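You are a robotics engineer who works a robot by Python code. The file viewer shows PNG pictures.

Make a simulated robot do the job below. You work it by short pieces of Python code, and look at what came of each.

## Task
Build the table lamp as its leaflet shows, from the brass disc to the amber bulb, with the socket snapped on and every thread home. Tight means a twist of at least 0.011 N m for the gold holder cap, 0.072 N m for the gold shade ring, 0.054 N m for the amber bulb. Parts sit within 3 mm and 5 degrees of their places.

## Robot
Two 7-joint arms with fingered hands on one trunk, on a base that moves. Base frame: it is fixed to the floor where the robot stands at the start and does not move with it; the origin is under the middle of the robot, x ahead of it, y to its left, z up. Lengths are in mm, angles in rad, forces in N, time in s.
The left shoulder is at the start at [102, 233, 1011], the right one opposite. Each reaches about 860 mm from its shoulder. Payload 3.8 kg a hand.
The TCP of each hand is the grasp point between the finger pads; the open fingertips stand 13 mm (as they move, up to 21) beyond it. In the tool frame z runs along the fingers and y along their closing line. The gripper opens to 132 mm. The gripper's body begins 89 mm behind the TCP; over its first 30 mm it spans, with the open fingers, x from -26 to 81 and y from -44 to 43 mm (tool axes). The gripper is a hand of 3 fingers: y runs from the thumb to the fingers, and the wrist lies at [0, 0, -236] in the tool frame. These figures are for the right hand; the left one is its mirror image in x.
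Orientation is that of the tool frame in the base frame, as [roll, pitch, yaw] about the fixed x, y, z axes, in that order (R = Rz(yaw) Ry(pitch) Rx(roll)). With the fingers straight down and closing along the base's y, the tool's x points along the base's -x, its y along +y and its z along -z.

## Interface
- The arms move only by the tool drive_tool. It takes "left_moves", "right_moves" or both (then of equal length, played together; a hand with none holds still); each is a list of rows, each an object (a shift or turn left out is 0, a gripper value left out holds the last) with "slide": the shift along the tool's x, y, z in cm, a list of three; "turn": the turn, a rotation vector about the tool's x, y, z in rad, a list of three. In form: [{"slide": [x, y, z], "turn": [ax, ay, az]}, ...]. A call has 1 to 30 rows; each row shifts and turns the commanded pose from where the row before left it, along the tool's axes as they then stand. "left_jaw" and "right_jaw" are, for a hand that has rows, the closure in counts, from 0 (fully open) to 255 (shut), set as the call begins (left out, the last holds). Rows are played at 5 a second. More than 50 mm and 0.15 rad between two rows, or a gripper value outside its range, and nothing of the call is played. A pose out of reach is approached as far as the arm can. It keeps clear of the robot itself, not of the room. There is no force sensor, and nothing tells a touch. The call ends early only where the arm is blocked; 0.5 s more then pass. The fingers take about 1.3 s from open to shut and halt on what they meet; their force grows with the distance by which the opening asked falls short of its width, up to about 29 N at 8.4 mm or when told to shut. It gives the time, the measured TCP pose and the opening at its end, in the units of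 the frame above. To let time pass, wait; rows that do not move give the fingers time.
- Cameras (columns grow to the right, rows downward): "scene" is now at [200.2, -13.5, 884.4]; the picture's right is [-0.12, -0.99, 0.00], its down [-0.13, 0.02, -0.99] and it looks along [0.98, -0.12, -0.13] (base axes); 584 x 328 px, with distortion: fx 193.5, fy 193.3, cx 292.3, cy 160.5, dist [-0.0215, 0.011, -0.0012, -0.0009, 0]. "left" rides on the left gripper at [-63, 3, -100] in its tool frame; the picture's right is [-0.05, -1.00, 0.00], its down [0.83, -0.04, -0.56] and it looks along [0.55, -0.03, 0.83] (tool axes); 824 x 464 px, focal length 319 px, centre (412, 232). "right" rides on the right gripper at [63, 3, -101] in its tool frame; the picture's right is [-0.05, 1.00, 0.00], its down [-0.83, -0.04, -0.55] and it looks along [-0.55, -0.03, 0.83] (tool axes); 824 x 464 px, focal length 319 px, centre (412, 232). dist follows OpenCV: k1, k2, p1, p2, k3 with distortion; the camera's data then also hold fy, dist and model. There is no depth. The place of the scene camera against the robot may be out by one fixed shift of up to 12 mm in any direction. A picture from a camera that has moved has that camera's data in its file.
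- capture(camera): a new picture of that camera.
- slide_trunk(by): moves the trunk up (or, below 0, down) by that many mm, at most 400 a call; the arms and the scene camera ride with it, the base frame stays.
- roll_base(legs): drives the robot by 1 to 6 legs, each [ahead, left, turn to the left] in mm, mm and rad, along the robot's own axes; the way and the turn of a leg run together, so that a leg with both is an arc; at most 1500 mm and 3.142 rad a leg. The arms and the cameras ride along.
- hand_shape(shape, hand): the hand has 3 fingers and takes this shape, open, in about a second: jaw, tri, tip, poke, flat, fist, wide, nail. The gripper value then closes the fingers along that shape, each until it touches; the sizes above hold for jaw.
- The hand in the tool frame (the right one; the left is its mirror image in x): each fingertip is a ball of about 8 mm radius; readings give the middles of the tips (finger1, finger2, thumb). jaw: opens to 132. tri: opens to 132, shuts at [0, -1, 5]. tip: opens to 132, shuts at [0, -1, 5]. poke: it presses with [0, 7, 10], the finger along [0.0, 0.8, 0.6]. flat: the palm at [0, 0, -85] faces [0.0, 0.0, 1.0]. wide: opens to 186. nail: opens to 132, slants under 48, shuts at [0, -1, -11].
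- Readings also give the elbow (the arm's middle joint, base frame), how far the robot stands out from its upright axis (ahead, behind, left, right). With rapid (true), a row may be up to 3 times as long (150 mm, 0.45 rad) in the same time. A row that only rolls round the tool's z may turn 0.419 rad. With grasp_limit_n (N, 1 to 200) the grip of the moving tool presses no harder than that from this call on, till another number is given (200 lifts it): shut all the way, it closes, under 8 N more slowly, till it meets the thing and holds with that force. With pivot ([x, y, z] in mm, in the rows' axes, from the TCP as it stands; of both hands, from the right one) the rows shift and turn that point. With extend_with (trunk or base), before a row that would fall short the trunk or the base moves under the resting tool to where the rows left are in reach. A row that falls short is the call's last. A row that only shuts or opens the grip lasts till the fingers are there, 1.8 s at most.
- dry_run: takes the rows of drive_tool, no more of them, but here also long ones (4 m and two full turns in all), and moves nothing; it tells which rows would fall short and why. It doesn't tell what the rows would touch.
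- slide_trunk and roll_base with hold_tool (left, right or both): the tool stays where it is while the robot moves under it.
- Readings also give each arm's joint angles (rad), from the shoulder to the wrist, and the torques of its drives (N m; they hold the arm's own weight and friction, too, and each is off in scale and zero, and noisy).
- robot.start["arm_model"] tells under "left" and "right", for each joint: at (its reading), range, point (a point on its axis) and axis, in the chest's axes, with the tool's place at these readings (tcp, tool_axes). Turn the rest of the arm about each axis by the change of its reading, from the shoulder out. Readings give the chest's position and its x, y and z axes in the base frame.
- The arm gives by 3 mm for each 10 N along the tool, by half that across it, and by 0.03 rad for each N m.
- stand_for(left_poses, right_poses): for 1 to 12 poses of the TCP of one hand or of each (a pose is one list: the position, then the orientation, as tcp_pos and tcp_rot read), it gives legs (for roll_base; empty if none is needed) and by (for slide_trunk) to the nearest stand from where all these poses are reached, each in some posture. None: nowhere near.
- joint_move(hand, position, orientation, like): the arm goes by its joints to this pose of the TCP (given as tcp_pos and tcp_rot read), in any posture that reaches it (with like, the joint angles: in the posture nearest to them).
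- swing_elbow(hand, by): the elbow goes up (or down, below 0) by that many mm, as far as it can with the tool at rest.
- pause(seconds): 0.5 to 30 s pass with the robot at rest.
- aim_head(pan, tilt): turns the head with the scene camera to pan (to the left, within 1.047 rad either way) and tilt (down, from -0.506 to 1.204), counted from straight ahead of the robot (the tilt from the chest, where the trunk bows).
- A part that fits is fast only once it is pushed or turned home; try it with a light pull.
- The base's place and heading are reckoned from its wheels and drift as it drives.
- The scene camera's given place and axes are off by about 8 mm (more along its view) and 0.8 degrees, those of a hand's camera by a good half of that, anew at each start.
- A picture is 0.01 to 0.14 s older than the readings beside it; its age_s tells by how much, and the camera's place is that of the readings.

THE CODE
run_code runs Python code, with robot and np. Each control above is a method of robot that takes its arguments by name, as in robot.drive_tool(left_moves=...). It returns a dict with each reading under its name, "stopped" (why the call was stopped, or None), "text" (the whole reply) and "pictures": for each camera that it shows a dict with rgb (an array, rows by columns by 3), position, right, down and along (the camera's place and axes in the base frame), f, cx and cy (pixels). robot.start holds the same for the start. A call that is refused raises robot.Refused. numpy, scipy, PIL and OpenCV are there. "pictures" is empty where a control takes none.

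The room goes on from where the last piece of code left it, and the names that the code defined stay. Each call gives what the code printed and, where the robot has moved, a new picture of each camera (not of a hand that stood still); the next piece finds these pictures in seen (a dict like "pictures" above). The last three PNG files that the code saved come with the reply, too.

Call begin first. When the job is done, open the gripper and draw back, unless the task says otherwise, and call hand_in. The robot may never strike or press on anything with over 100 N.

Request:
begin()

```text
The code runs in /workdir/runs/start0.
time_s: 0.0
left_tcp_pos: [461.6, 170.8, 1027.8]
left_tcp_rot: [3.141, 0.001, -3.141]
left_grip_width: 132.0
left_shape: jaw
left_fingertips: [[-11.5, 74.2, 5.3], [11.8, 74.1, 5.3], [0.3, -75.0, 4.0]]
left_joint angles: [2.353, 1.201, -1.023, 1.747, -1.124, 2.011, -0.344]
left_joint torques: [13.33, 1.36, 6.55, -2.46, 0.01, 0.1, -0.02]
left_elbow: [346.4, 409.7, 1123.0]
right_tcp_pos: [403.1, -171.7, 1020.3]
right_tcp_rot: [-3.141, 0.0, 3.14]
right_grip_width: 132.0
right_shape: jaw
right_fingertips: [[12.3, 73.5, 5.2], [-12.1, 73.9, 4.6], [0.4, -75.4, 3.7]]
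right_joint angles: [2.29, 1.257, -0.888, 1.962, 2.122, -2.011, -0.157]
right_joint torques: [10.52, 1.2, 3.95, -1.73, -0.03, 0.15, 0.06]
right_elbow: [338.8, -429.5, 1116.0]
trunk travel left (down, up): [-300.0, 182.0]
robot x, y, heading: [5.2, -1.9, 0.001]
stands out: [549.0, 289.0, 483.0, 500.0]
chest position: [55.6, 0.3, 1002.7]
chest axes: [[0.8433, 0.0, -0.5375], [0.0, 1.0, 0.0], [0.5375, 0.0, 0.8433]]
head pan, tilt: [-0.119, 0.131]
at 0 s; pictures: scene, right, left
```

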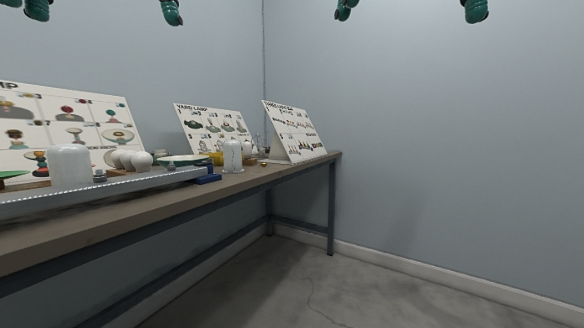

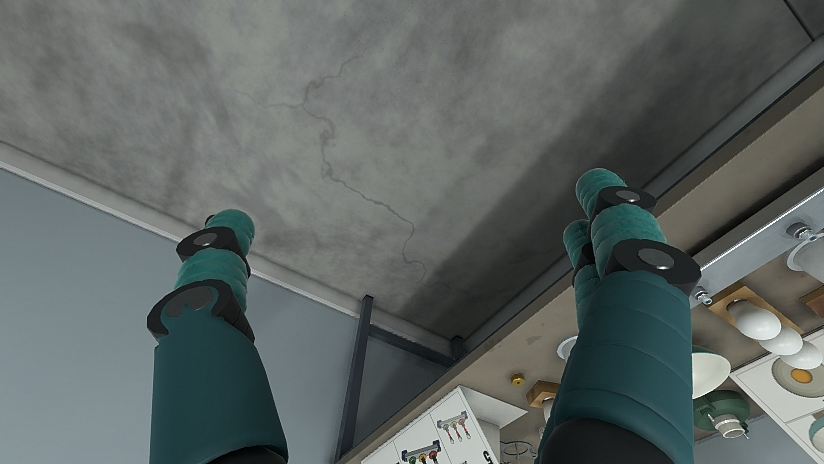

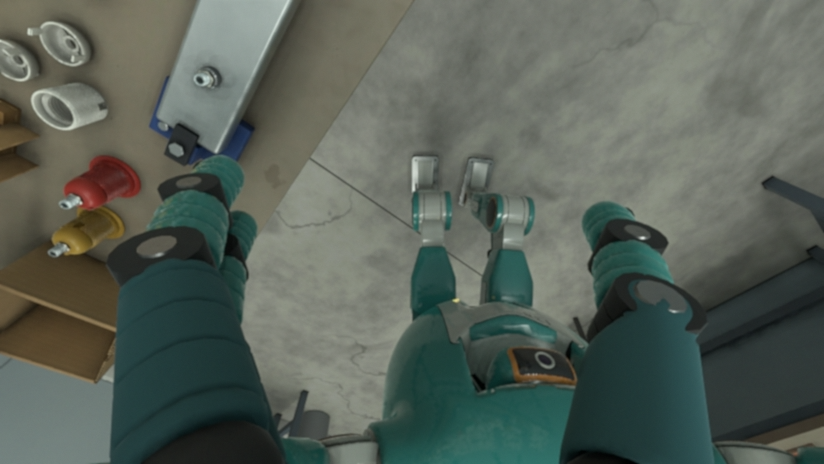

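```python
import numpy as np, cv2, json, time
from PIL import Image
print({k:(v if k not in('pictures',) else None) for k,v in robot.start.items() if k!='text'})
def save(p,name,scale=1,crop=None):
    im=p['rgb'] if isinstance(p,dict) else p
    if crop: im=im[crop[1]:crop[3],crop[0]:crop[2]]
    im=cv2.resize(np.ascontiguousarray(im),None,fx=scale,fy=scale,interpolation=cv2.INTER_CUBIC)
    Image.fromarray(im).save(name)
r=robot.aim_head(pan=0.9,tilt=0.3)
print(r['text'])
p=robot.capture(camera='scene')
print(p.keys()); print(p['text'])
q=p['pictures']['scene']; print({k:v for k,v in q.items() if k!='rgb'})
save(q,'a.png',2.5)
```

```text
{'stopped': None, 'time_s': 0.0, 'left_tcp_pos': [461.6, 170.8, 1027.8], 'left_tcp_rot': [3.141, 0.001, -3.141], 'left_grip_width': 132.0, 'left_shape': 'jaw', 'left_fingertips': [[-11.5, 74.2, 5.3], [11.8, 74.1, 5.3], [0.3, -75.0, 4.0]], 'left_joint angles': [2.353, 1.201, -1.023, 1.747, -1.124, 2.011, -0.344], 'left_joint torques': [13.33, 1.36, 6.55, -2.46, 0.01, 0.1, -0.02], 'left_elbow': [346.4, 409.7, 1123.0], 'right_tcp_pos': [403.1, -171.7, 1020.3], 'right_tcp_rot': [-3.141, 0.0, 3.14], 'right_grip_width': 132.0, 'right_shape': 'jaw', 'right_fingertips': [[12.3, 73.5, 5.2], [-12.1, 73.9, 4.6], [0.4, -75.4, 3.7]], 'right_joint angles': [2.29, 1.257, -0.888, 1.962, 2.122, -2.011, -0.157], 'right_joint torques': [10.52, 1.2, 3.95, -1.73, -0.03, 0.15, 0.06], 'right_elbow': [338.8, -429.5, 1116.0], 'trunk travel left (down, up)': [-300.0, 182.0], 'robot x, y, heading': [5.2, -1.9, 0.001], 'stands out': [549.0, 289.0, 483.0, 500.0], 'chest position': [55.6, 0.3, 1002.7], 'chest axes': [[0.8433, 0.0, -0.5375], [0.0, 1.0, 0.0], [0.5375, 0.0, 0.8433]], 'head pan, tilt': [-0.119, 0.131], 'pictures': None, 'arm_model': {'left': {'at': [2.35201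, 1.20079, -1.02276, 1.74707, -1.12382, 2.00992, -0.344], 'range': [[-1.15192, 2.96706], [-0.40143, 2.56563], [-2.56563, 2.56563], [0.03491, 2.51327], [-2.86234, 2.86234], [-2.00713, 2.00713], [-3.00197, 3.00197]], 'point': [[20.0, 173.9, 0.0], [34.5, 232.6, 33.2], [77.1, 292.6, 96.0], [179.8, 410.0, 261.7], [196.0, 343.0, 333.8], [201.9, 170.6, 439.6], [231.5, 170.6, 393.2]], 'axis': [[0.0, -0.9553, -0.2955], [-0.7042, -0.2098, 0.6783], [-0.441, -0.6195, -0.6494], [0.891, -0.215, -0.3999], [-0.0291, 0.8519, -0.5229], [0.7938, 0.3376, 0.5059], [-0.5375, 0.0001, 0.8432]], 'slides': [False, False, False, False, False, False, False], 'tcp': [328.9, 170.6, 240.3], 'tool_axes': [[-0.8432, -0.0004, -0.5375], [-0.0002, 1.0, -0.0003], [0.5375, -0.0001, -0.8432]]}, 'right': {'at': [2.28987, 1.25716, -0.8889, 1.96192, 2.12302, -2.0101, -0.1576], 'range': [[-1.15192, 2.96706], [-0.40143, 2.56563], [-2.56563, 2.56563], [0.03491, 2.51327], [-2.86234, 2.86234], [-2.00713, 2.00713], [-3.00197, 3.00197]], 'point': [[20.0, -173.9, 0.0], [35.3, -232.9, 32.3], [77.3, -297.6, 90.7], [176.9, -428.1, 248.4], [179.2, -353.5, 314.5], [157.4, -172.7, 402.6], [187.0, -172.7, 356.3]], 'axis': [[0.0, -0.9553, 0.2955], [0.6587, -0.2223, -0.7188], [0.4333, -0.6689, 0.604], [-0.8991, -0.2745, 0.341], [-0.1076, 0.8937, 0.4356], [0.8329, -0.1582, 0.5303], [0.5371, 0.0, -0.8435]], 'slides': [False, False, False, False, False, False, False], 'tcp': [284.4, -172.7, 203.3], 'tool_axes': [[-0.8435, 0.0013, -0.5371], [0.0011, 1.0, 0.0007], [0.5371, 0.0, -0.8435]]}}}
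time_s: 1.5
left_tcp_pos: [461.6, 170.8, 1027.8]
left_tcp_rot: [3.141, 0.001, -3.141]
left_grip_width: 132.0
left_shape: jaw
left_fingertips: [[-11.5, 74.2, 5.3], [11.8, 74.1, 5.3], [0.3, -75.0, 4.0]]
left_joint angles: [2.353, 1.201, -1.023, 1.747, -1.124, 2.011, -0.344]
left_joint torques: [13.81, 1.3, 6.03, -2.62, 0.08, 0.09, -0.01]
left_elbow: [346.4, 409.7, 1123.0]
right_tcp_pos: [403.1, -171.7, 1020.3]
right_tcp_rot: [-3.141, 0.0, 3.14]
right_grip_width: 132.0
right_shape: jaw
right_fingertips: [[12.3, 73.5, 5.2], [-12.1, 73.9, 4.6], [0.4, -75.4, 3.7]]
right_joint angles: [2.29, 1.257, -0.888, 1.962, 2.122, -2.011, -0.157]
right_joint torques: [10.51, 1.09, 3.89, -1.75, -0.05, 0.13, 0.05]
right_elbow: [338.8, -429.5, 1116.0]
trunk travel left (down, up): [-300.0, 182.0]
robot x, y, heading: [5.2, -1.9, 0.001]
stands out: [549.0, 289.0, 483.0, 500.0]
chest position: [55.6, 0.3, 1002.7]
chest axes: [[0.8433, 0.0, -0.5375], [0.0, 1.0, 0.0], [0.5375, 0.0, 0.8433]]
head pan, tilt: [0.599, 0.298]
cut short: leg 1
dict_keys(['stopped', 'text', 'taken', 'pictures'])
taken
{'position': array([181. ,  64.7, 865.2]), 'right': array([ 0.5641, -0.8257,  0.    ]), 'down': array([-0.2431, -0.1661, -0.9557]), 'along': array([ 0.7891,  0.5391, -0.2944]), 'f': 193.5, 'cx': 292.3, 'cy': 160.5, 'fy': 193.3, 'dist': array([-0.0215,  0.011 , -0.0012, -0.0009,  0.    ]), 'model': 'radial', 'age_s': 0.093}
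at 1 s; pictures: scene, a.png
```

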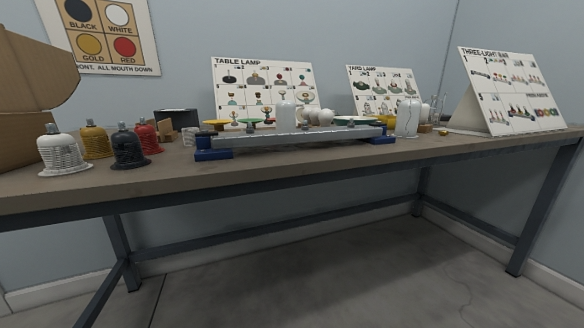

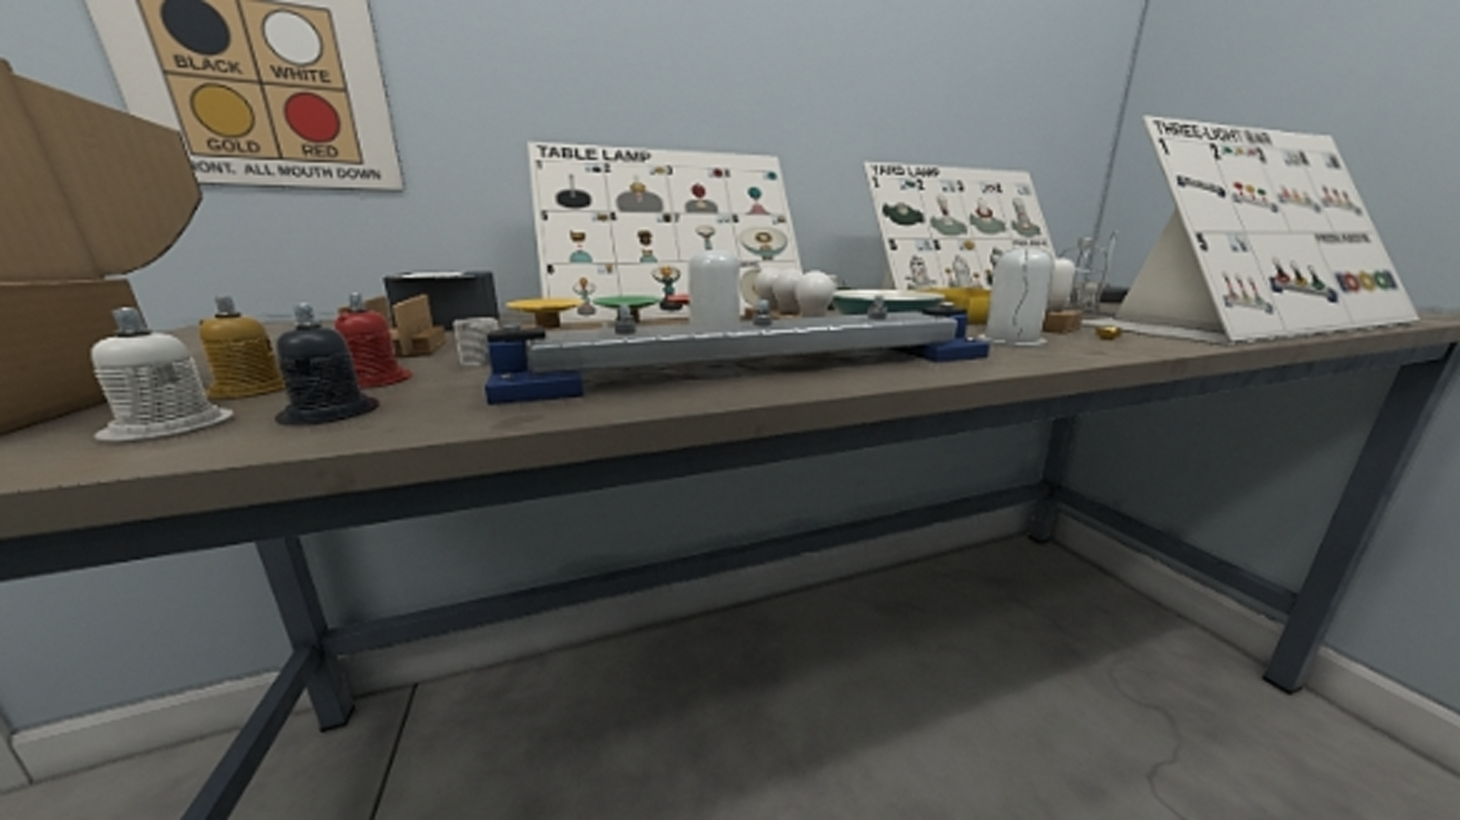

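```python
r=robot.slide_trunk(by=170); print(r['text'])
ims=[]
for pan in (1.0,0.0,-1.0):
    r=robot.aim_head(pan=pan,tilt=0.3); print(r['head pan, tilt'],r['stopped'], r['text'][-60:])
    q=robot.capture(camera='scene')['pictures']['scene']
    save(q,f's{len(ims)}.png',2); ims.append(q)
```

```text
time_s: 4.2
left_tcp_pos: [464.1, 170.5, 1194.7]
left_tcp_rot: [-3.139, -0.003, -3.14]
left_grip_width: 132.0
left_shape: jaw
left_fingertips: [[-11.5, 74.2, 5.3], [11.8, 74.1, 5.3], [0.3, -75.0, 4.0]]
left_joint angles: [1.906, 1.0, -0.993, 1.504, -1.269, 2.009, -0.532]
left_joint torques: [16.44, 3.64, 6.47, -1.67, 0.14, 0.15, -0.02]
left_elbow: [304.0, 383.1, 1296.2]
right_tcp_pos: [406.3, -172.0, 1187.5]
right_tcp_rot: [3.14, -0.003, 3.141]
right_grip_width: 132.0
right_shape: jaw
right_fingertips: [[12.3, 73.5, 5.2], [-12.1, 73.9, 4.6], [0.4, -75.4, 3.7]]
right_joint angles: [1.843, 1.084, -0.892, 1.759, 1.967, -2.007, -0.346]
right_joint torques: [12.73, 3.74, 4.56, -0.94, -0.01, 0.07, 0.1]
right_elbow: [286.6, -411.4, 1289.3]
trunk travel left (down, up): [-470.0, 12.0]
robot x, y, heading: [5.4, -1.9, 0.001]
stands out: [551.0, 280.0, 459.0, 485.0]
chest position: [-5.3, 0.3, 1172.6]
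chest axes: [[0.9831, 0.0, -0.1831], [0.0, 1.0, 0.0], [0.1831, 0.0, 0.9831]]
head pan, tilt: [0.599, 0.298]
[0.799, 0.298] None .0, 0.9834]]
head pan, tilt: [0.799, 0.298]
cut short: leg 1
[0.002, 0.298] None  0.0], [0.1815, 0.0, 0.9834]]
head pan, tilt: [0.002, 0.298]
[-0.801, 0.298] None 0, 0.9834]]
head pan, tilt: [-0.801, 0.298]
cut short: leg 1
at 8 s; pictures: scene, right, left, s0.png, s1.png, s2.png
```

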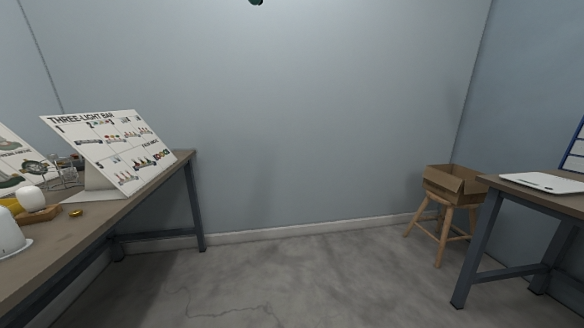

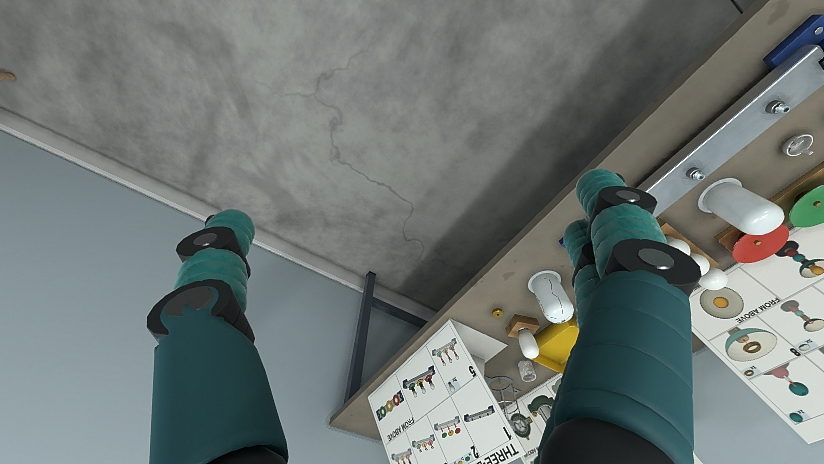

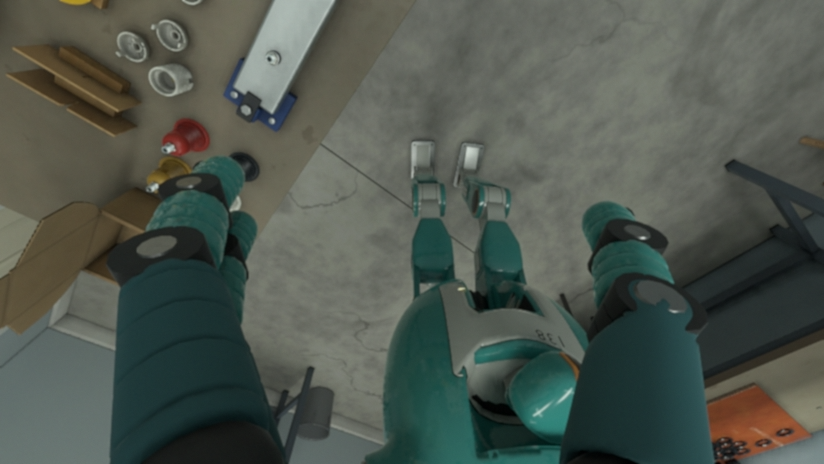

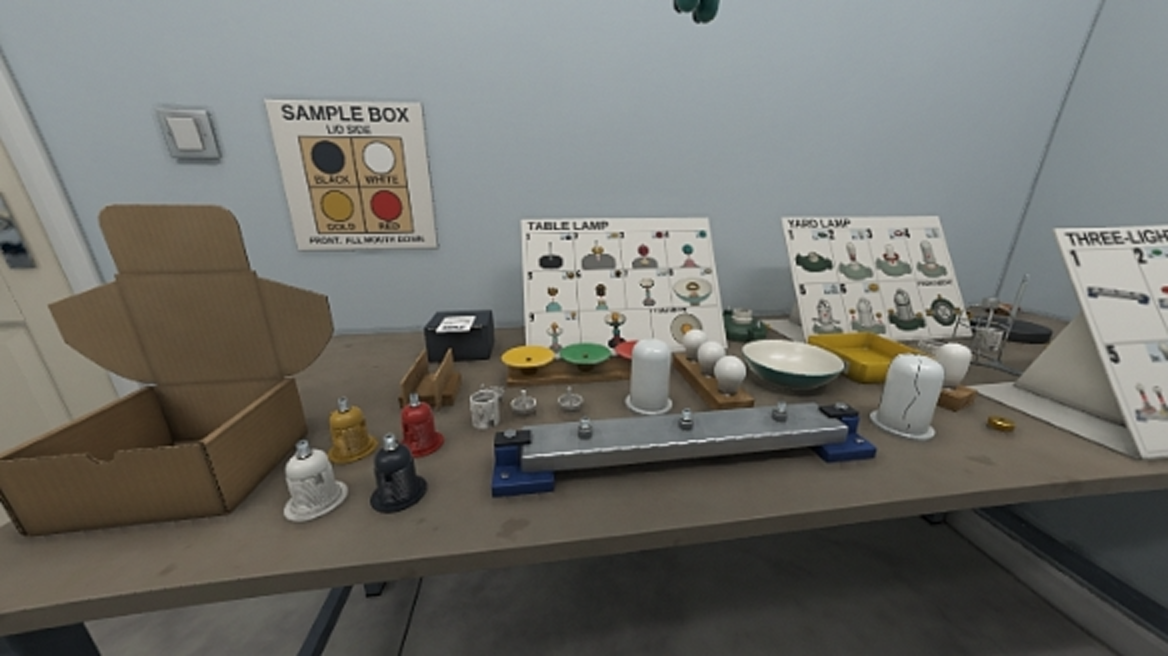

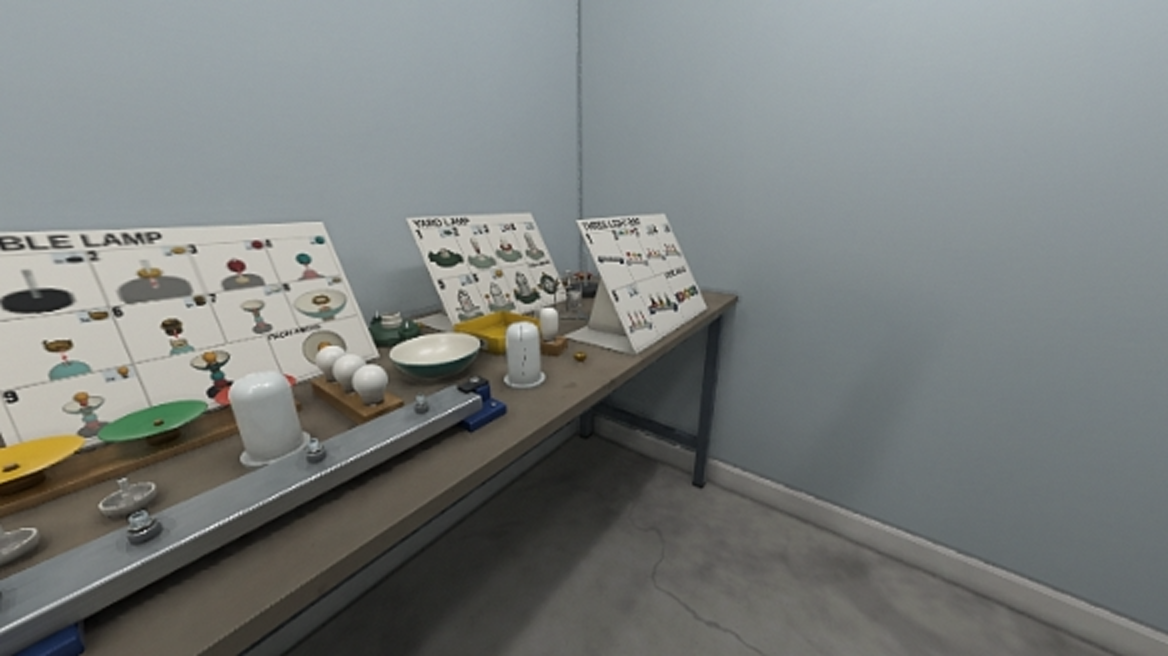

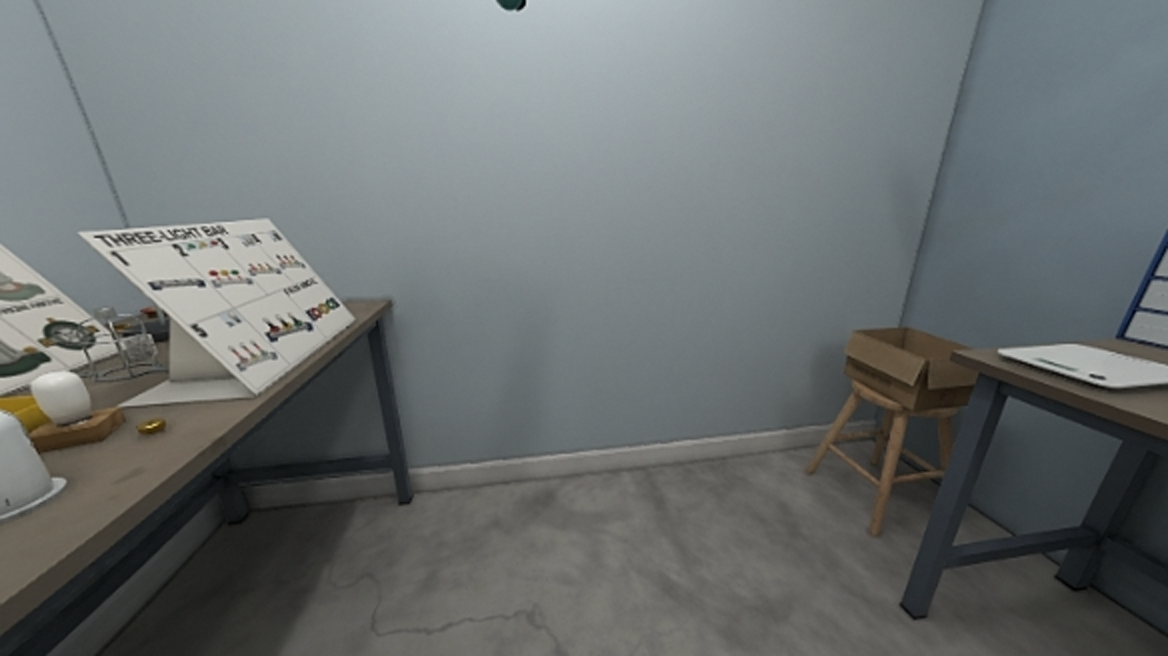

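```python
from scipy.spatial.transform import Rotation as Rot
def ray(q,u,v):
    K=np.array([[q['f'],0,q['cx']],[0,q.get('fy',q['f']),q['cy']],[0,0,1.]])
    d=q.get('dist',None)
    if d is None: x,y=(u-q['cx'])/q['f'],(v-q['cy'])/q['f']
    else: x,y=cv2.undistortPoints(np.array([[[u,v]]],float),K,np.array(d,float))[0,0]
    w=x*np.array(q['right'])+y*np.array(q['down'])+np.array(q['along'])
    return np.array(q['position'],float),w/np.linalg.norm(w)
def onz(q,u,v,z):
    o,w=ray(q,u,v); return o+w*(z-o[2])/w[2]
def proj(q,P):
    P=np.atleast_2d(np.array(P,float))-np.array(q['position'])
    c=np.stack([P@q['right'],P@q['down'],P@q['along']],1)
    K=np.array([[q['f'],0,q['cx']],[0,q.get('fy',q['f']),q['cy']],[0,0,1.]])
    d=q.get('dist',None)
    if d is None: d=np.zeros(5)
    return cv2.projectPoints(c,np.zeros(3),np.zeros(3),K,np.array(d,float))[0][:,0].squeeze()
def tri(obs):
    A=np.zeros((3,3));b=np.zeros(3);R=[]
    for q,u,v in obs:
        o,w=ray(q,u,v);M=np.eye(3)-np.outer(w,w);A+=M;b+=M@o;R.append((o,M))
    P=np.linalg.solve(A,b)
    return P,[round(float(np.linalg.norm(M@(P-o))),1) for o,M in R]
np.set_printoptions(precision=1,suppress=True,linewidth=160)
print('far leg foot',onz(ims[1],699/2,486/2,0), onz(ims[2],405/2,502/2,0))
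print('back leg foot',onz(ims[1],586/2,437/2,0),onz(ims[2],237/2,522/2,0))
print('other table leg',onz(ims[2],913/2,617/2,0),onz(ims[2],1070/2,585/2,0))
print('stool',onz(ims[2],874/2,534/2,0),onz(ims[2],811/2,472/2,0))
print('corner',tri([(ims[1],738/2,297/2),(q0:=robot.start['pictures']['scene'],342,152)]))
for z in (760,780,800):
  print(z,onz(ims[0],0,608/2,z),onz(ims[0],1168/2,470/2,z),onz(ims[1],738/2,297/2,z))
print(tri([(ims[0],586/2,420/2),(robot.start['pictures']['left'],205,76)]))
```

```text
far leg foot [1475.5 -447.8    0. ] [1478.9 -454.9    0. ]
back leg foot [1809.7   -4.3    0. ] [1801.1   -7.2    0. ]
other table leg [   73.2 -1234.      0. ] [ -236.3 -1670.5     0. ]
stool [  195.8 -1490.7     0. ] [  441.2 -1690.      0. ]
corner (array([1443.3, -496.5,  770.8]), [0.1, 0.1])
760 [ 21.4 562.4 760. ] [ 953.1 -120.2  760. ] [1488.2 -514.9  760. ]
780 [ 32.3 530.9 780. ] [ 902.9 -106.9  780. ] [1405.3 -481.2  780. ]
800 [ 43.2 499.5 800. ] [852.8 -93.6 800. ] [1322.3 -447.4  800. ]
(array([470.1, 362.9, 816.6]), [6.6, 6.6])
at 8 s; pictures: none, as the robot has not moved
```

```python
def brief(r):
    ks=['time_s','left_tcp_pos','left_tcp_rot','left_grip_width','right_tcp_pos','right_tcp_rot','right_grip_width','robot x, y, heading','stopped']
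    print({k:r[k] for k in ks if k in r})
    t=r['text'].split('\n')
    for l in t:
        if l.split(':')[0] not in r: print('  >>',l)
r=robot.roll_base(legs=[[0,0,0.938]]); brief(r)
r=robot.aim_head(pan=0,tilt=0.45)
q=robot.capture(camera='scene')['pictures']['scene']; save(q,'a.png',2.5); A1=q
r=robot.roll_base(legs=[[0,-550,0]]); brief(r)
r=robot.aim_head(pan=-0.3,tilt=0.4)
q=robot.capture(camera='scene')['pictures']['scene']; save(q,'b.png',2.5); A2=q
```

```text
{'time_s': 11.0, 'left_tcp_pos': [132.3, 473.6, 1196.8], 'left_tcp_rot': [-3.136, 0.002, -2.197], 'left_grip_width': 132.0, 'right_tcp_pos': [376.8, 227.0, 1190.0], 'right_tcp_rot': [3.141, 0.0, -2.198], 'right_grip_width': 132.0, 'robot x, y, heading': [4.5, -4.2, 0.943], 'stopped': None}
{'time_s': 17.6, 'left_tcp_pos': [577.7, 151.9, 1197.8], 'left_tcp_rot': [-3.14, 0.0, -2.187], 'left_grip_width': 132.0, 'right_tcp_pos': [823.9, -93.8, 1190.3], 'right_tcp_rot': [3.138, 0.002, -2.189], 'right_grip_width': 132.0, 'robot x, y, heading': [449.2, -323.5, 0.951], 'stopped': None}
at 19 s; pictures: scene, right, left, a.png, b.png
```

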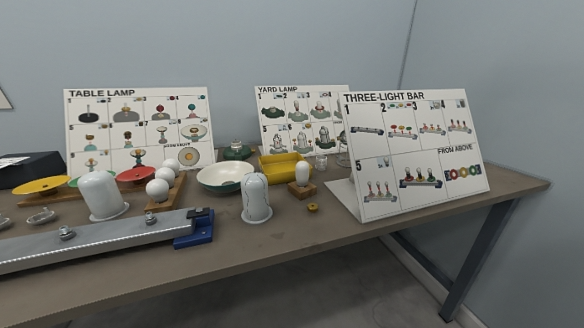

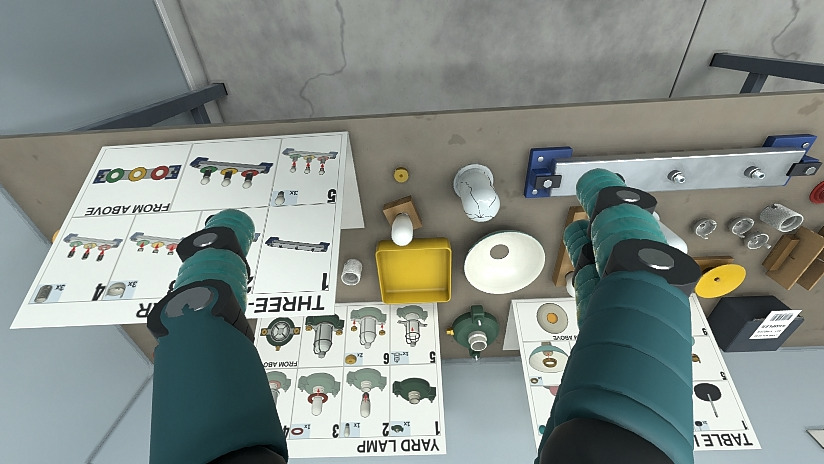

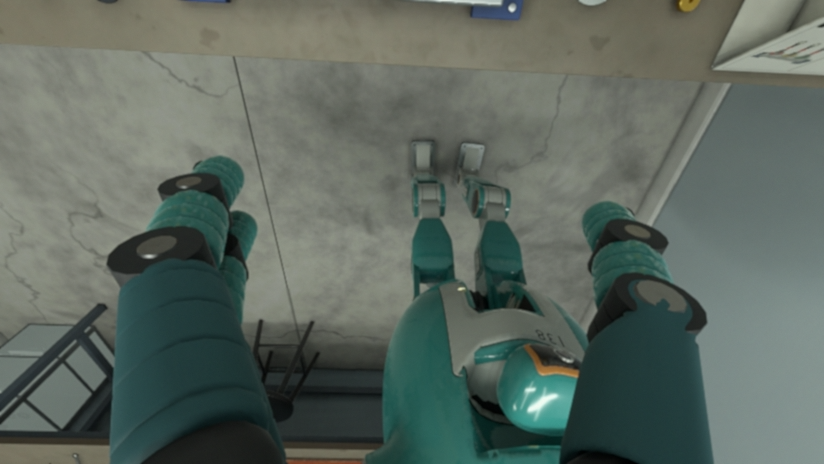

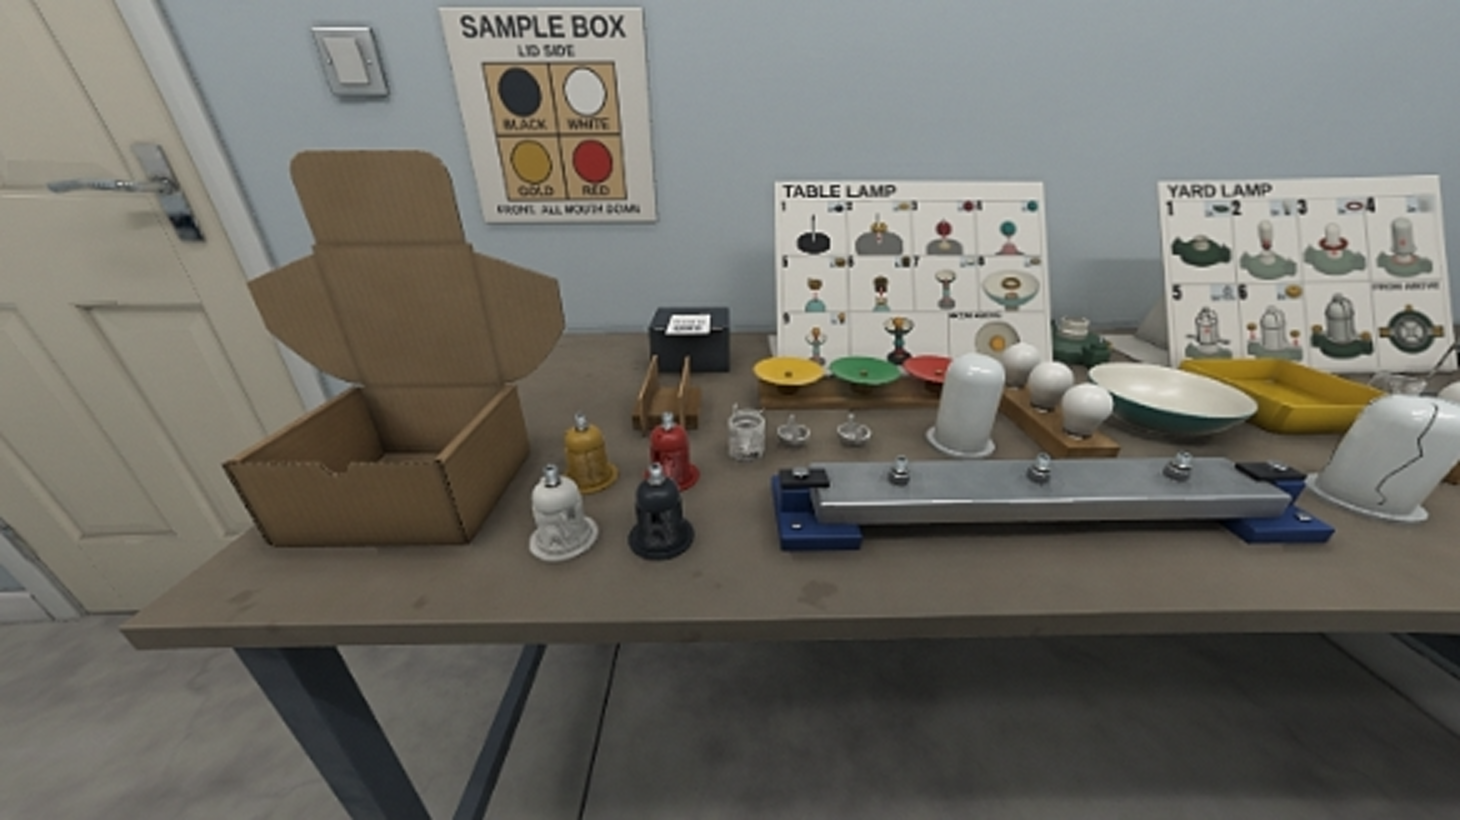

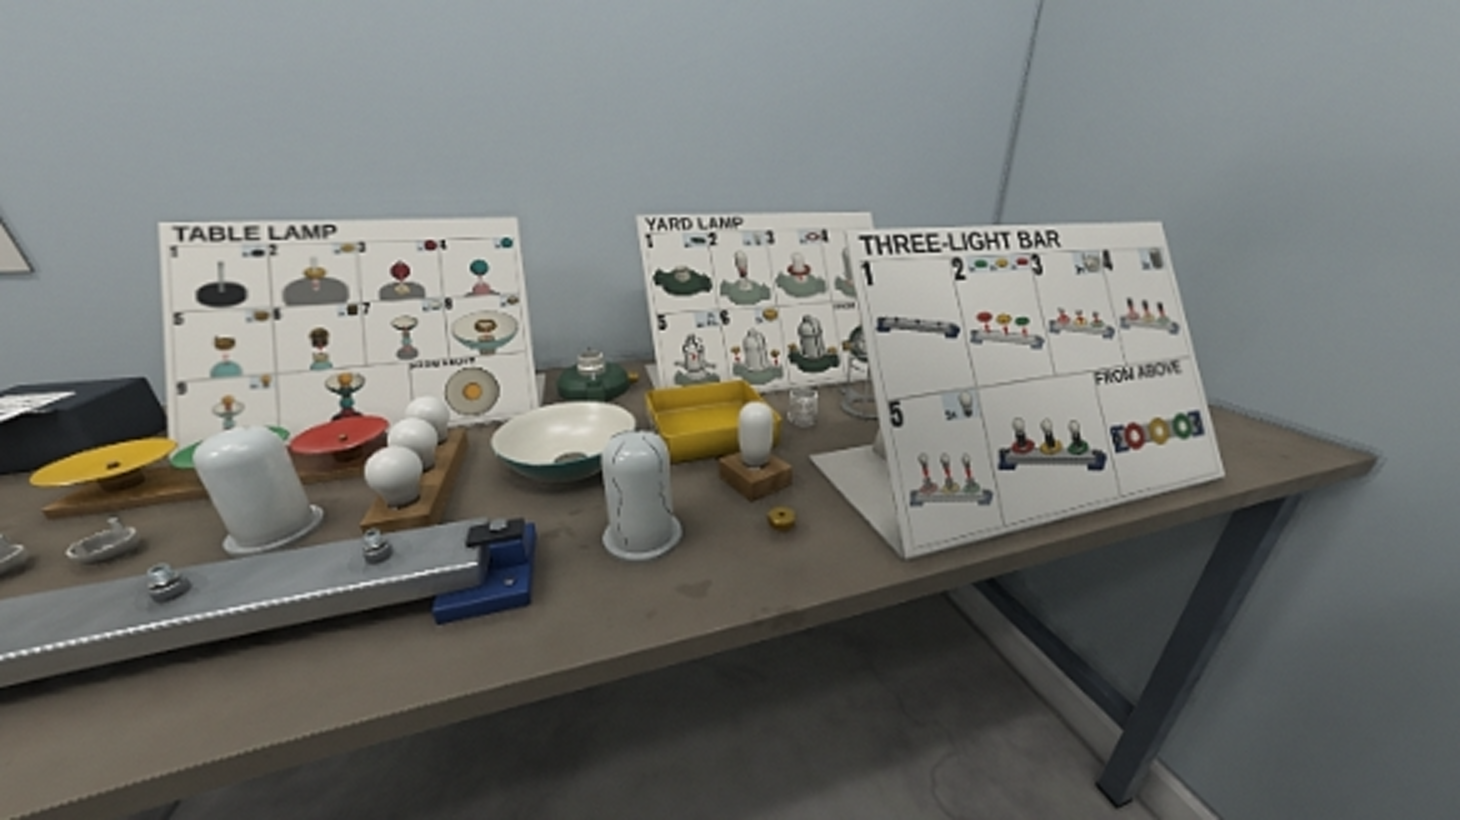

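```python
H=0.945
RT=Rot.from_euler('z',H).as_matrix()
def T(P): return RT.T@np.array(P,float)   # base -> table-aligned
def B(P): return RT@np.array(P,float)
for a,b in [((775,181),(160,222)),((1044,182),(517,217)),((1159,181),(637,215)),((1440,176),(871,213)),((1184,468),(376,545))]:
    P,e=tri([(A1,a[0]/2.5,a[1]/2.5),(A2,b[0]/2.5,b[1]/2.5)]); print(T(P),e)
for u,v in [(541,418),(905,556),(1224,475),(1377,455),(810,455),(0,760),(1212,402)]:
    print((u,v),T(onz(A2,u/2.5,v/2.5,772)))
print(T(onz(A1,122/2.5,628/2.5,772)),T(onz(A1,1460/2.5,610/2.5,772)))
print('robot',T([449,-323,0]),T(r['right_tcp_pos']),T(r['left_tcp_pos']))
```

```text
[1058.9  -73.  1027.1] [2.5, 2.5]
[1053.4 -499.5 1028.7] [1.2, 1.2]
[1047.7 -678.3 1030. ] [1.5, 1.5]
[ 1046.9 -1101.3  1030.1] [1.4, 1.4]
[ 578.9 -408.4  807.6] [0.8, 0.8]
(541, 418) [ 874.7 -507.1  772. ]
(905, 556) [ 487.1 -820.8  772. ]
(1224, 475) [  495.4 -1239.1   772. ]
(1377, 455) [  474.9 -1463.    772. ]
(810, 455) [ 671.9 -819.1  772. ]
(0, 760) [ 492.2 -257.6  772. ]
(1212, 402) [  642.2 -1470.2   772. ]
[443.9 402.8 772. ] [ 457.4 -502.6  772. ]
robot [   1.2 -553.1    0. ] [ 406.4 -721.3 1190.4] [ 461.5 -378.  1197.6]
at 19 s; pictures: none, as the robot has not moved
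```

```python
S={}   # last readings
def upd(r):
    S.update({k:v for k,v in r.items() if k not in('pictures',)}); return r
upd(r)
upd(robot.pause(seconds=0.5))
def pose(h):  # measured pose in table-aligned frame
    return T(S[h+'_tcp_pos']), RT.T@Rot.from_euler('xyz',S[h+'_tcp_rot']).as_matrix()
R0=np.array([[-1,0,0],[0,1,0],[0,0,-1.]])
def Rz(a): return Rot.from_euler('z',a).as_matrix()
def Ry(a): return Rot.from_euler('y',a).as_matrix()
def Rx(a): return Rot.from_euler('x',a).as_matrix()
def down(yaw=0,pitch=0): # pitch>0: fingers swing forward (along yaw direction)
    return Rz(yaw)@Ry(-pitch)@R0
def mkrows(p0,Ra,way,step=30,rstep=0.12):
    rows=[];p=np.array(p0,float);R=Ra.copy()
    for p1,R1 in way:
        p1=np.array(p1,float); 
        if R1 is None: R1=R.copy()
        rv=Rot.from_matrix(R.T@R1).as_rotvec()
        n=int(max(1,np.ceil(np.linalg.norm(p1-p)/step-1e-6),np.ceil(np.linalg.norm(rv)/rstep-1e-6)))
        d=(p1-p)/n
        for i in range(n):
            rows.append({'slide':(R.T@d/10).tolist(),'turn':(rv/n).tolist()})
            R=R@Rot.from_rotvec(rv/n).as_matrix()
        p=p1
    return rows
def show(h):
    p,R=pose(h); e=Rot.from_matrix(R@R0.T).as_euler('xyz')
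    print(h,'t=%.1f'%S['time_s'],'p',p,'rpy',np.round(e,3).tolist(),'w',S[h+'_grip_width'],'q',S[h+'_joint angles'])
def extra(r):
    for l in r['text'].split('\n'):
        k=l.split(':')[0]
        if k not in r or k in ('cut short',): print('  >>',l)
    if r.get('stopped'): print('  STOPPED',r['stopped'])
def go(h,p,R=None,step=30,rstep=0.12,jaw=None,way=None,quiet=False,**kw):
    p0,Ra=pose(h)
    rows=mkrows(p0,Ra,way or [(p,R)],step,rstep)
    for i in range(0,len(rows),30):
        a={h+'_moves':rows[i:i+30]}
        if jaw is not None: a[h+'_jaw']=int(jaw)
        r=upd(robot.drive_tool(**a,**kw))
        extra(r)
        if r['stopped']: break
    if not quiet: show(h)
    return r
def dry(h,p,R=None,way=None):
    p0,Ra=pose(h)
    rows=mkrows(p0,Ra,way or [(p,R)],200,0.6)
    r=robot.dry_run(**{h+'_moves':rows}); print(r['text']); return r
def cap(c): 
    q=robot.capture(camera=c)['pictures'][c]
    q=dict(q)
    for k in('position','right','down','along'): q[k]=T(q[k])
    return q
show('right');show('left')
dry('right',[620,-1100,1200],down(0,0))
```

```text
right t=19.3 p [ 406.4 -721.3 1190.4] rpy [0.003, -0.002, 0.008] w 132.0 q [1.847, 1.086, -0.892, 1.761, 1.967, -2.007, -0.344]
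left t=19.3 p [ 461.5 -378.  1197.6] rpy [-0.002, 0.0, 0.01] w 132.0 q [1.909, 1.002, -0.991, 1.508, -1.269, 2.009, -0.531]
right hand would fall short: row 3 (row 3: the arm is stretched; short by 103.0 mm and 0.0 rad; no clear posture reaches the last pose from here; it does with the base 200.0 mm ahead and 0.0 to the left; with extend_with the robot looks for a place from which the rows are in reach)
right fingertips at the last pose, as now bent (base frame): [[1188.0, -109.0, 1195.0], [1202.0, -89.0, 1195.0], [1316.0, -186.0, 1196.0]]
at 19 s; pictures: scene
```

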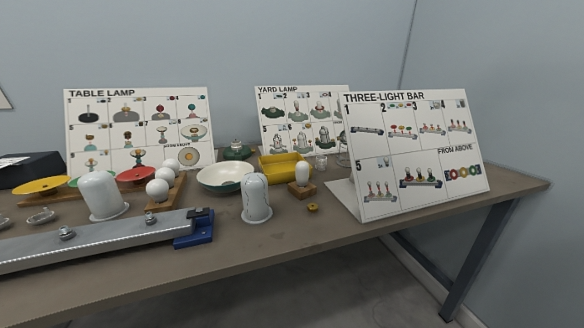

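```python
r=upd(robot.roll_base(legs=[[100,-300,0]])); extra(r); print(T(S['robot x, y, heading'][:2]+[0]),S['robot x, y, heading'][2],S['stands out'])
show('right')
go('right',[680,-1150,1200],down(0,0))
q=cap('right'); V1=q
save(q['rgb'][::-1,::-1],'a.png',2)
```

```text
[ 100. -841.    0.] 0.943 [549.0, 280.0, 459.0, 487.0]
right t=22.3 p [  507.1 -1012.3  1190.4] rpy [0.005, -0.001, 0.001] w 132.0 q [1.847, 1.086, -0.89, 1.761, 1.967, -2.007, -0.344]
right t=24.3 p [  678.7 -1150.3  1197.9] rpy [0.005, 0.002, 0.002] w 132.0 q [2.035, 0.953, -1.379, 0.764, 1.782, -1.934, -1.285]
at 24 s; pictures: scene, right, left, a.png
```

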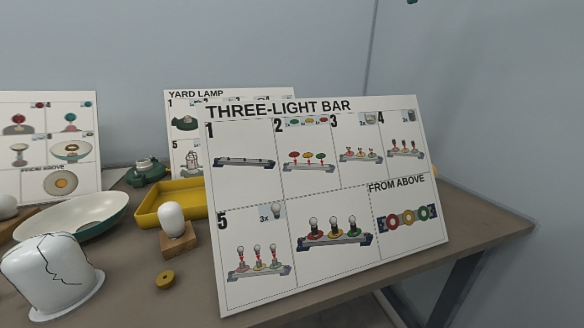

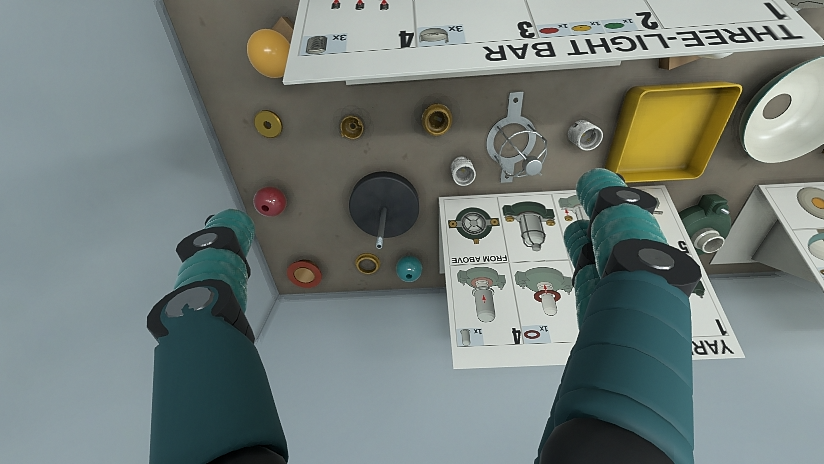

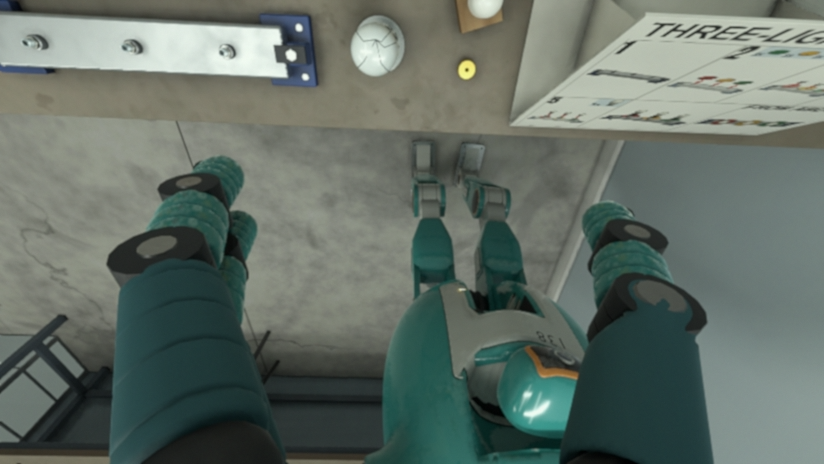

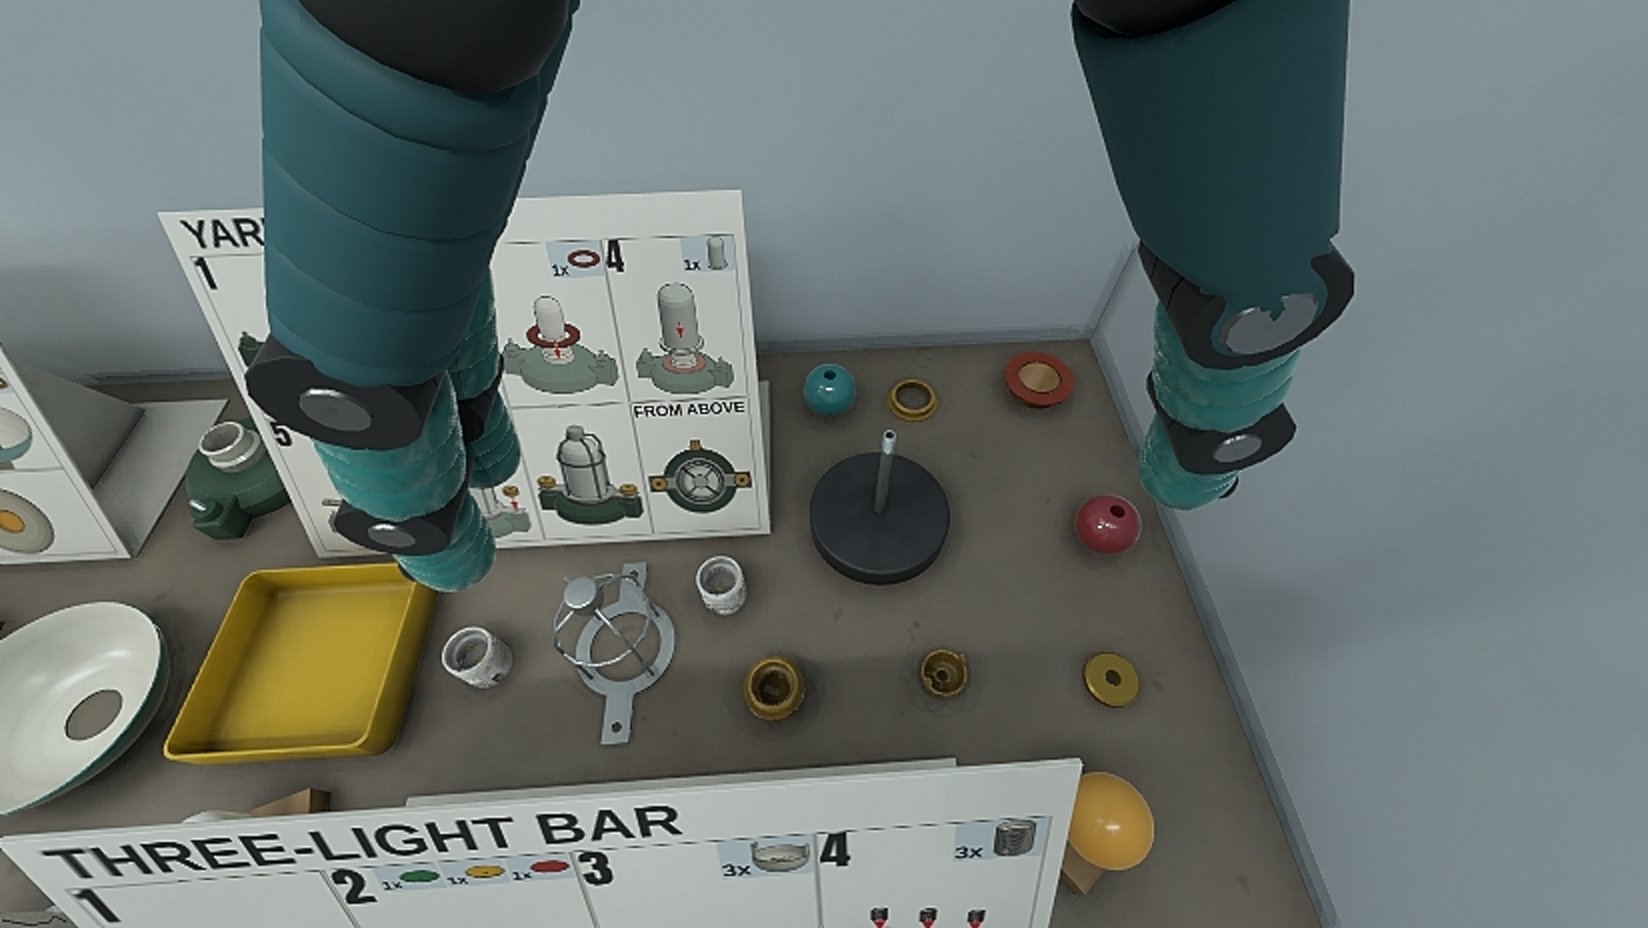

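```python
for n,(u,v,z) in dict(base=(880,510,795),rodtop=(889,436,900),teal=(829,390,792),ring=(913,398,780),gasket=(1039,378,790),red=(1108,523,792),disc=(1112,679,778),cap=(945,673,785),socket=(774,688,800),bulb=(1105,820,860),wsock=(720,580,800),shade=(95,713,772),corner=(1095,338,772),edge=(1320,925,772),leafTR=(1081,760,1030),leafbase=(955,760,774),yardBR=(770,533,772),yardTR=(741,190,1030)).items():
    print(n,onz(V1,823.5-u/2,463.5-v/2,z))
go('right',[520,-1020,1190],down(0,0))
r=upd(robot.roll_base(legs=[[0,720,0]])); extra(r); print(T(S['robot x, y, heading'][:2]+[0]),S['robot x, y, heading'][2],S['stands out'])
show('right')
dry('right',[800,-286,1010],down(0,0.42))
```

```text
base [  898.  -1208.2   795. ]
rodtop [  904.4 -1208.5   900. ]
teal [ 1043.7 -1170.    792. ]
ring [ 1038.1 -1257.8   780. ]
gasket [ 1049.7 -1390.8   790. ]
red [  875.7 -1411.1   792. ]
disc [  743.9 -1380.    778. ]
cap [  753.5 -1246.3   785. ]
socket [  745.  -1111.7   800. ]
bulb [  642.3 -1314.1   860. ]
wsock [  835.4 -1067.1   800. ]
shade [ 760.3 -572.2  772. ]
corner [ 1120.7 -1477.    772. ]
edge [  579.6 -1472.9   772. ]
leafTR [  653.2 -1245.5  1030. ]
leafbase [  691.8 -1245.9   774. ]
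yardBR [  891.9 -1107.1   772. ]
yardTR [ 1030.8 -1106.4  1030. ]
right t=26.2 p [  520.3 -1020.7  1189.9] rpy [-0.008, -0.006, -0.001] w 132.0 q [2.119, 1.182, -1.325, 1.724, 2.073, -1.796, -0.506]
[ 101.  -101.5    0. ] 0.943 [549.0, 280.0, 459.0, 486.0]
right t=33.0 p [ 521.3 -285.5 1189.9] rpy [-0.006, -0.005, -0.0] w 132.0 q [2.117, 1.182, -1.325, 1.721, 2.075, -1.798, -0.508]
every row is in reach
right fingertips at the last pose, as now bent (base frame): [[635.0, 516.0, 1000.0], [648.0, 534.0, 1010.0], [762.0, 437.0, 1006.0]]
at 33 s; pictures: scene, right, left
```

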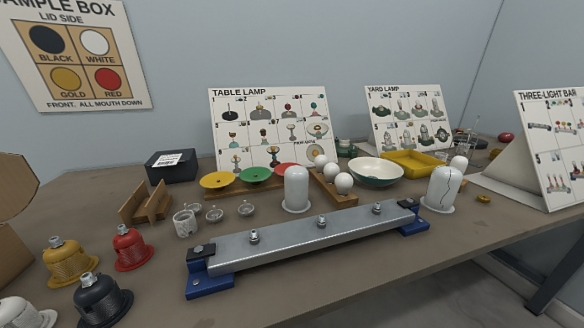

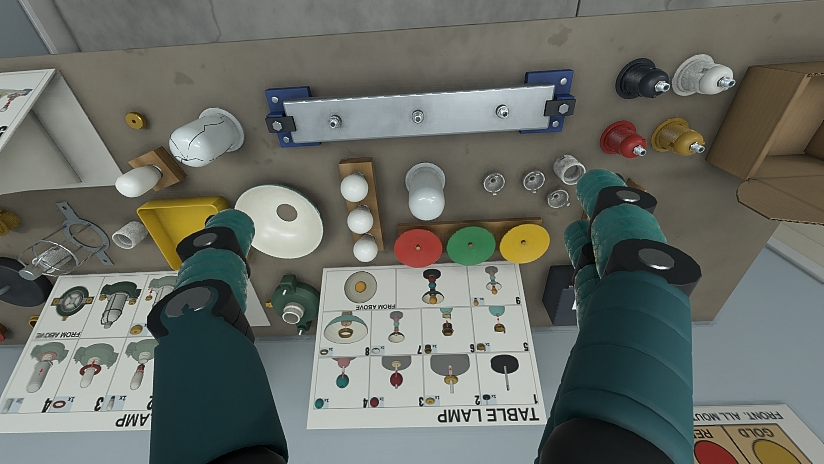

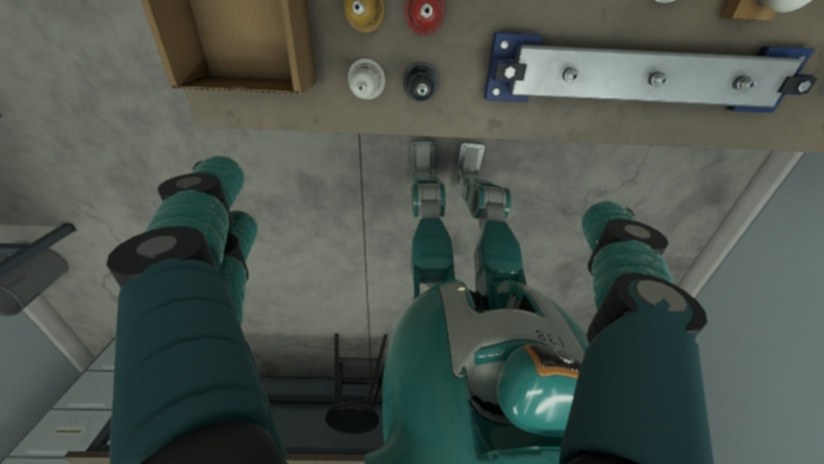

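```python
go('right',[850,-286,985],down(0,0.45))
q=cap('right'); L1=q
save(q['rgb'][::-1,::-1],'a.png',2.2)
```

```text
right t=36.1 p [ 849.6 -284.1  984.8] rpy [0.002, -0.445, -0.0] w 132.0 q [1.738, 0.546, -1.407, 0.586, 1.522, -1.134, -1.133]
at 36 s; pictures: scene, right, a.png
```

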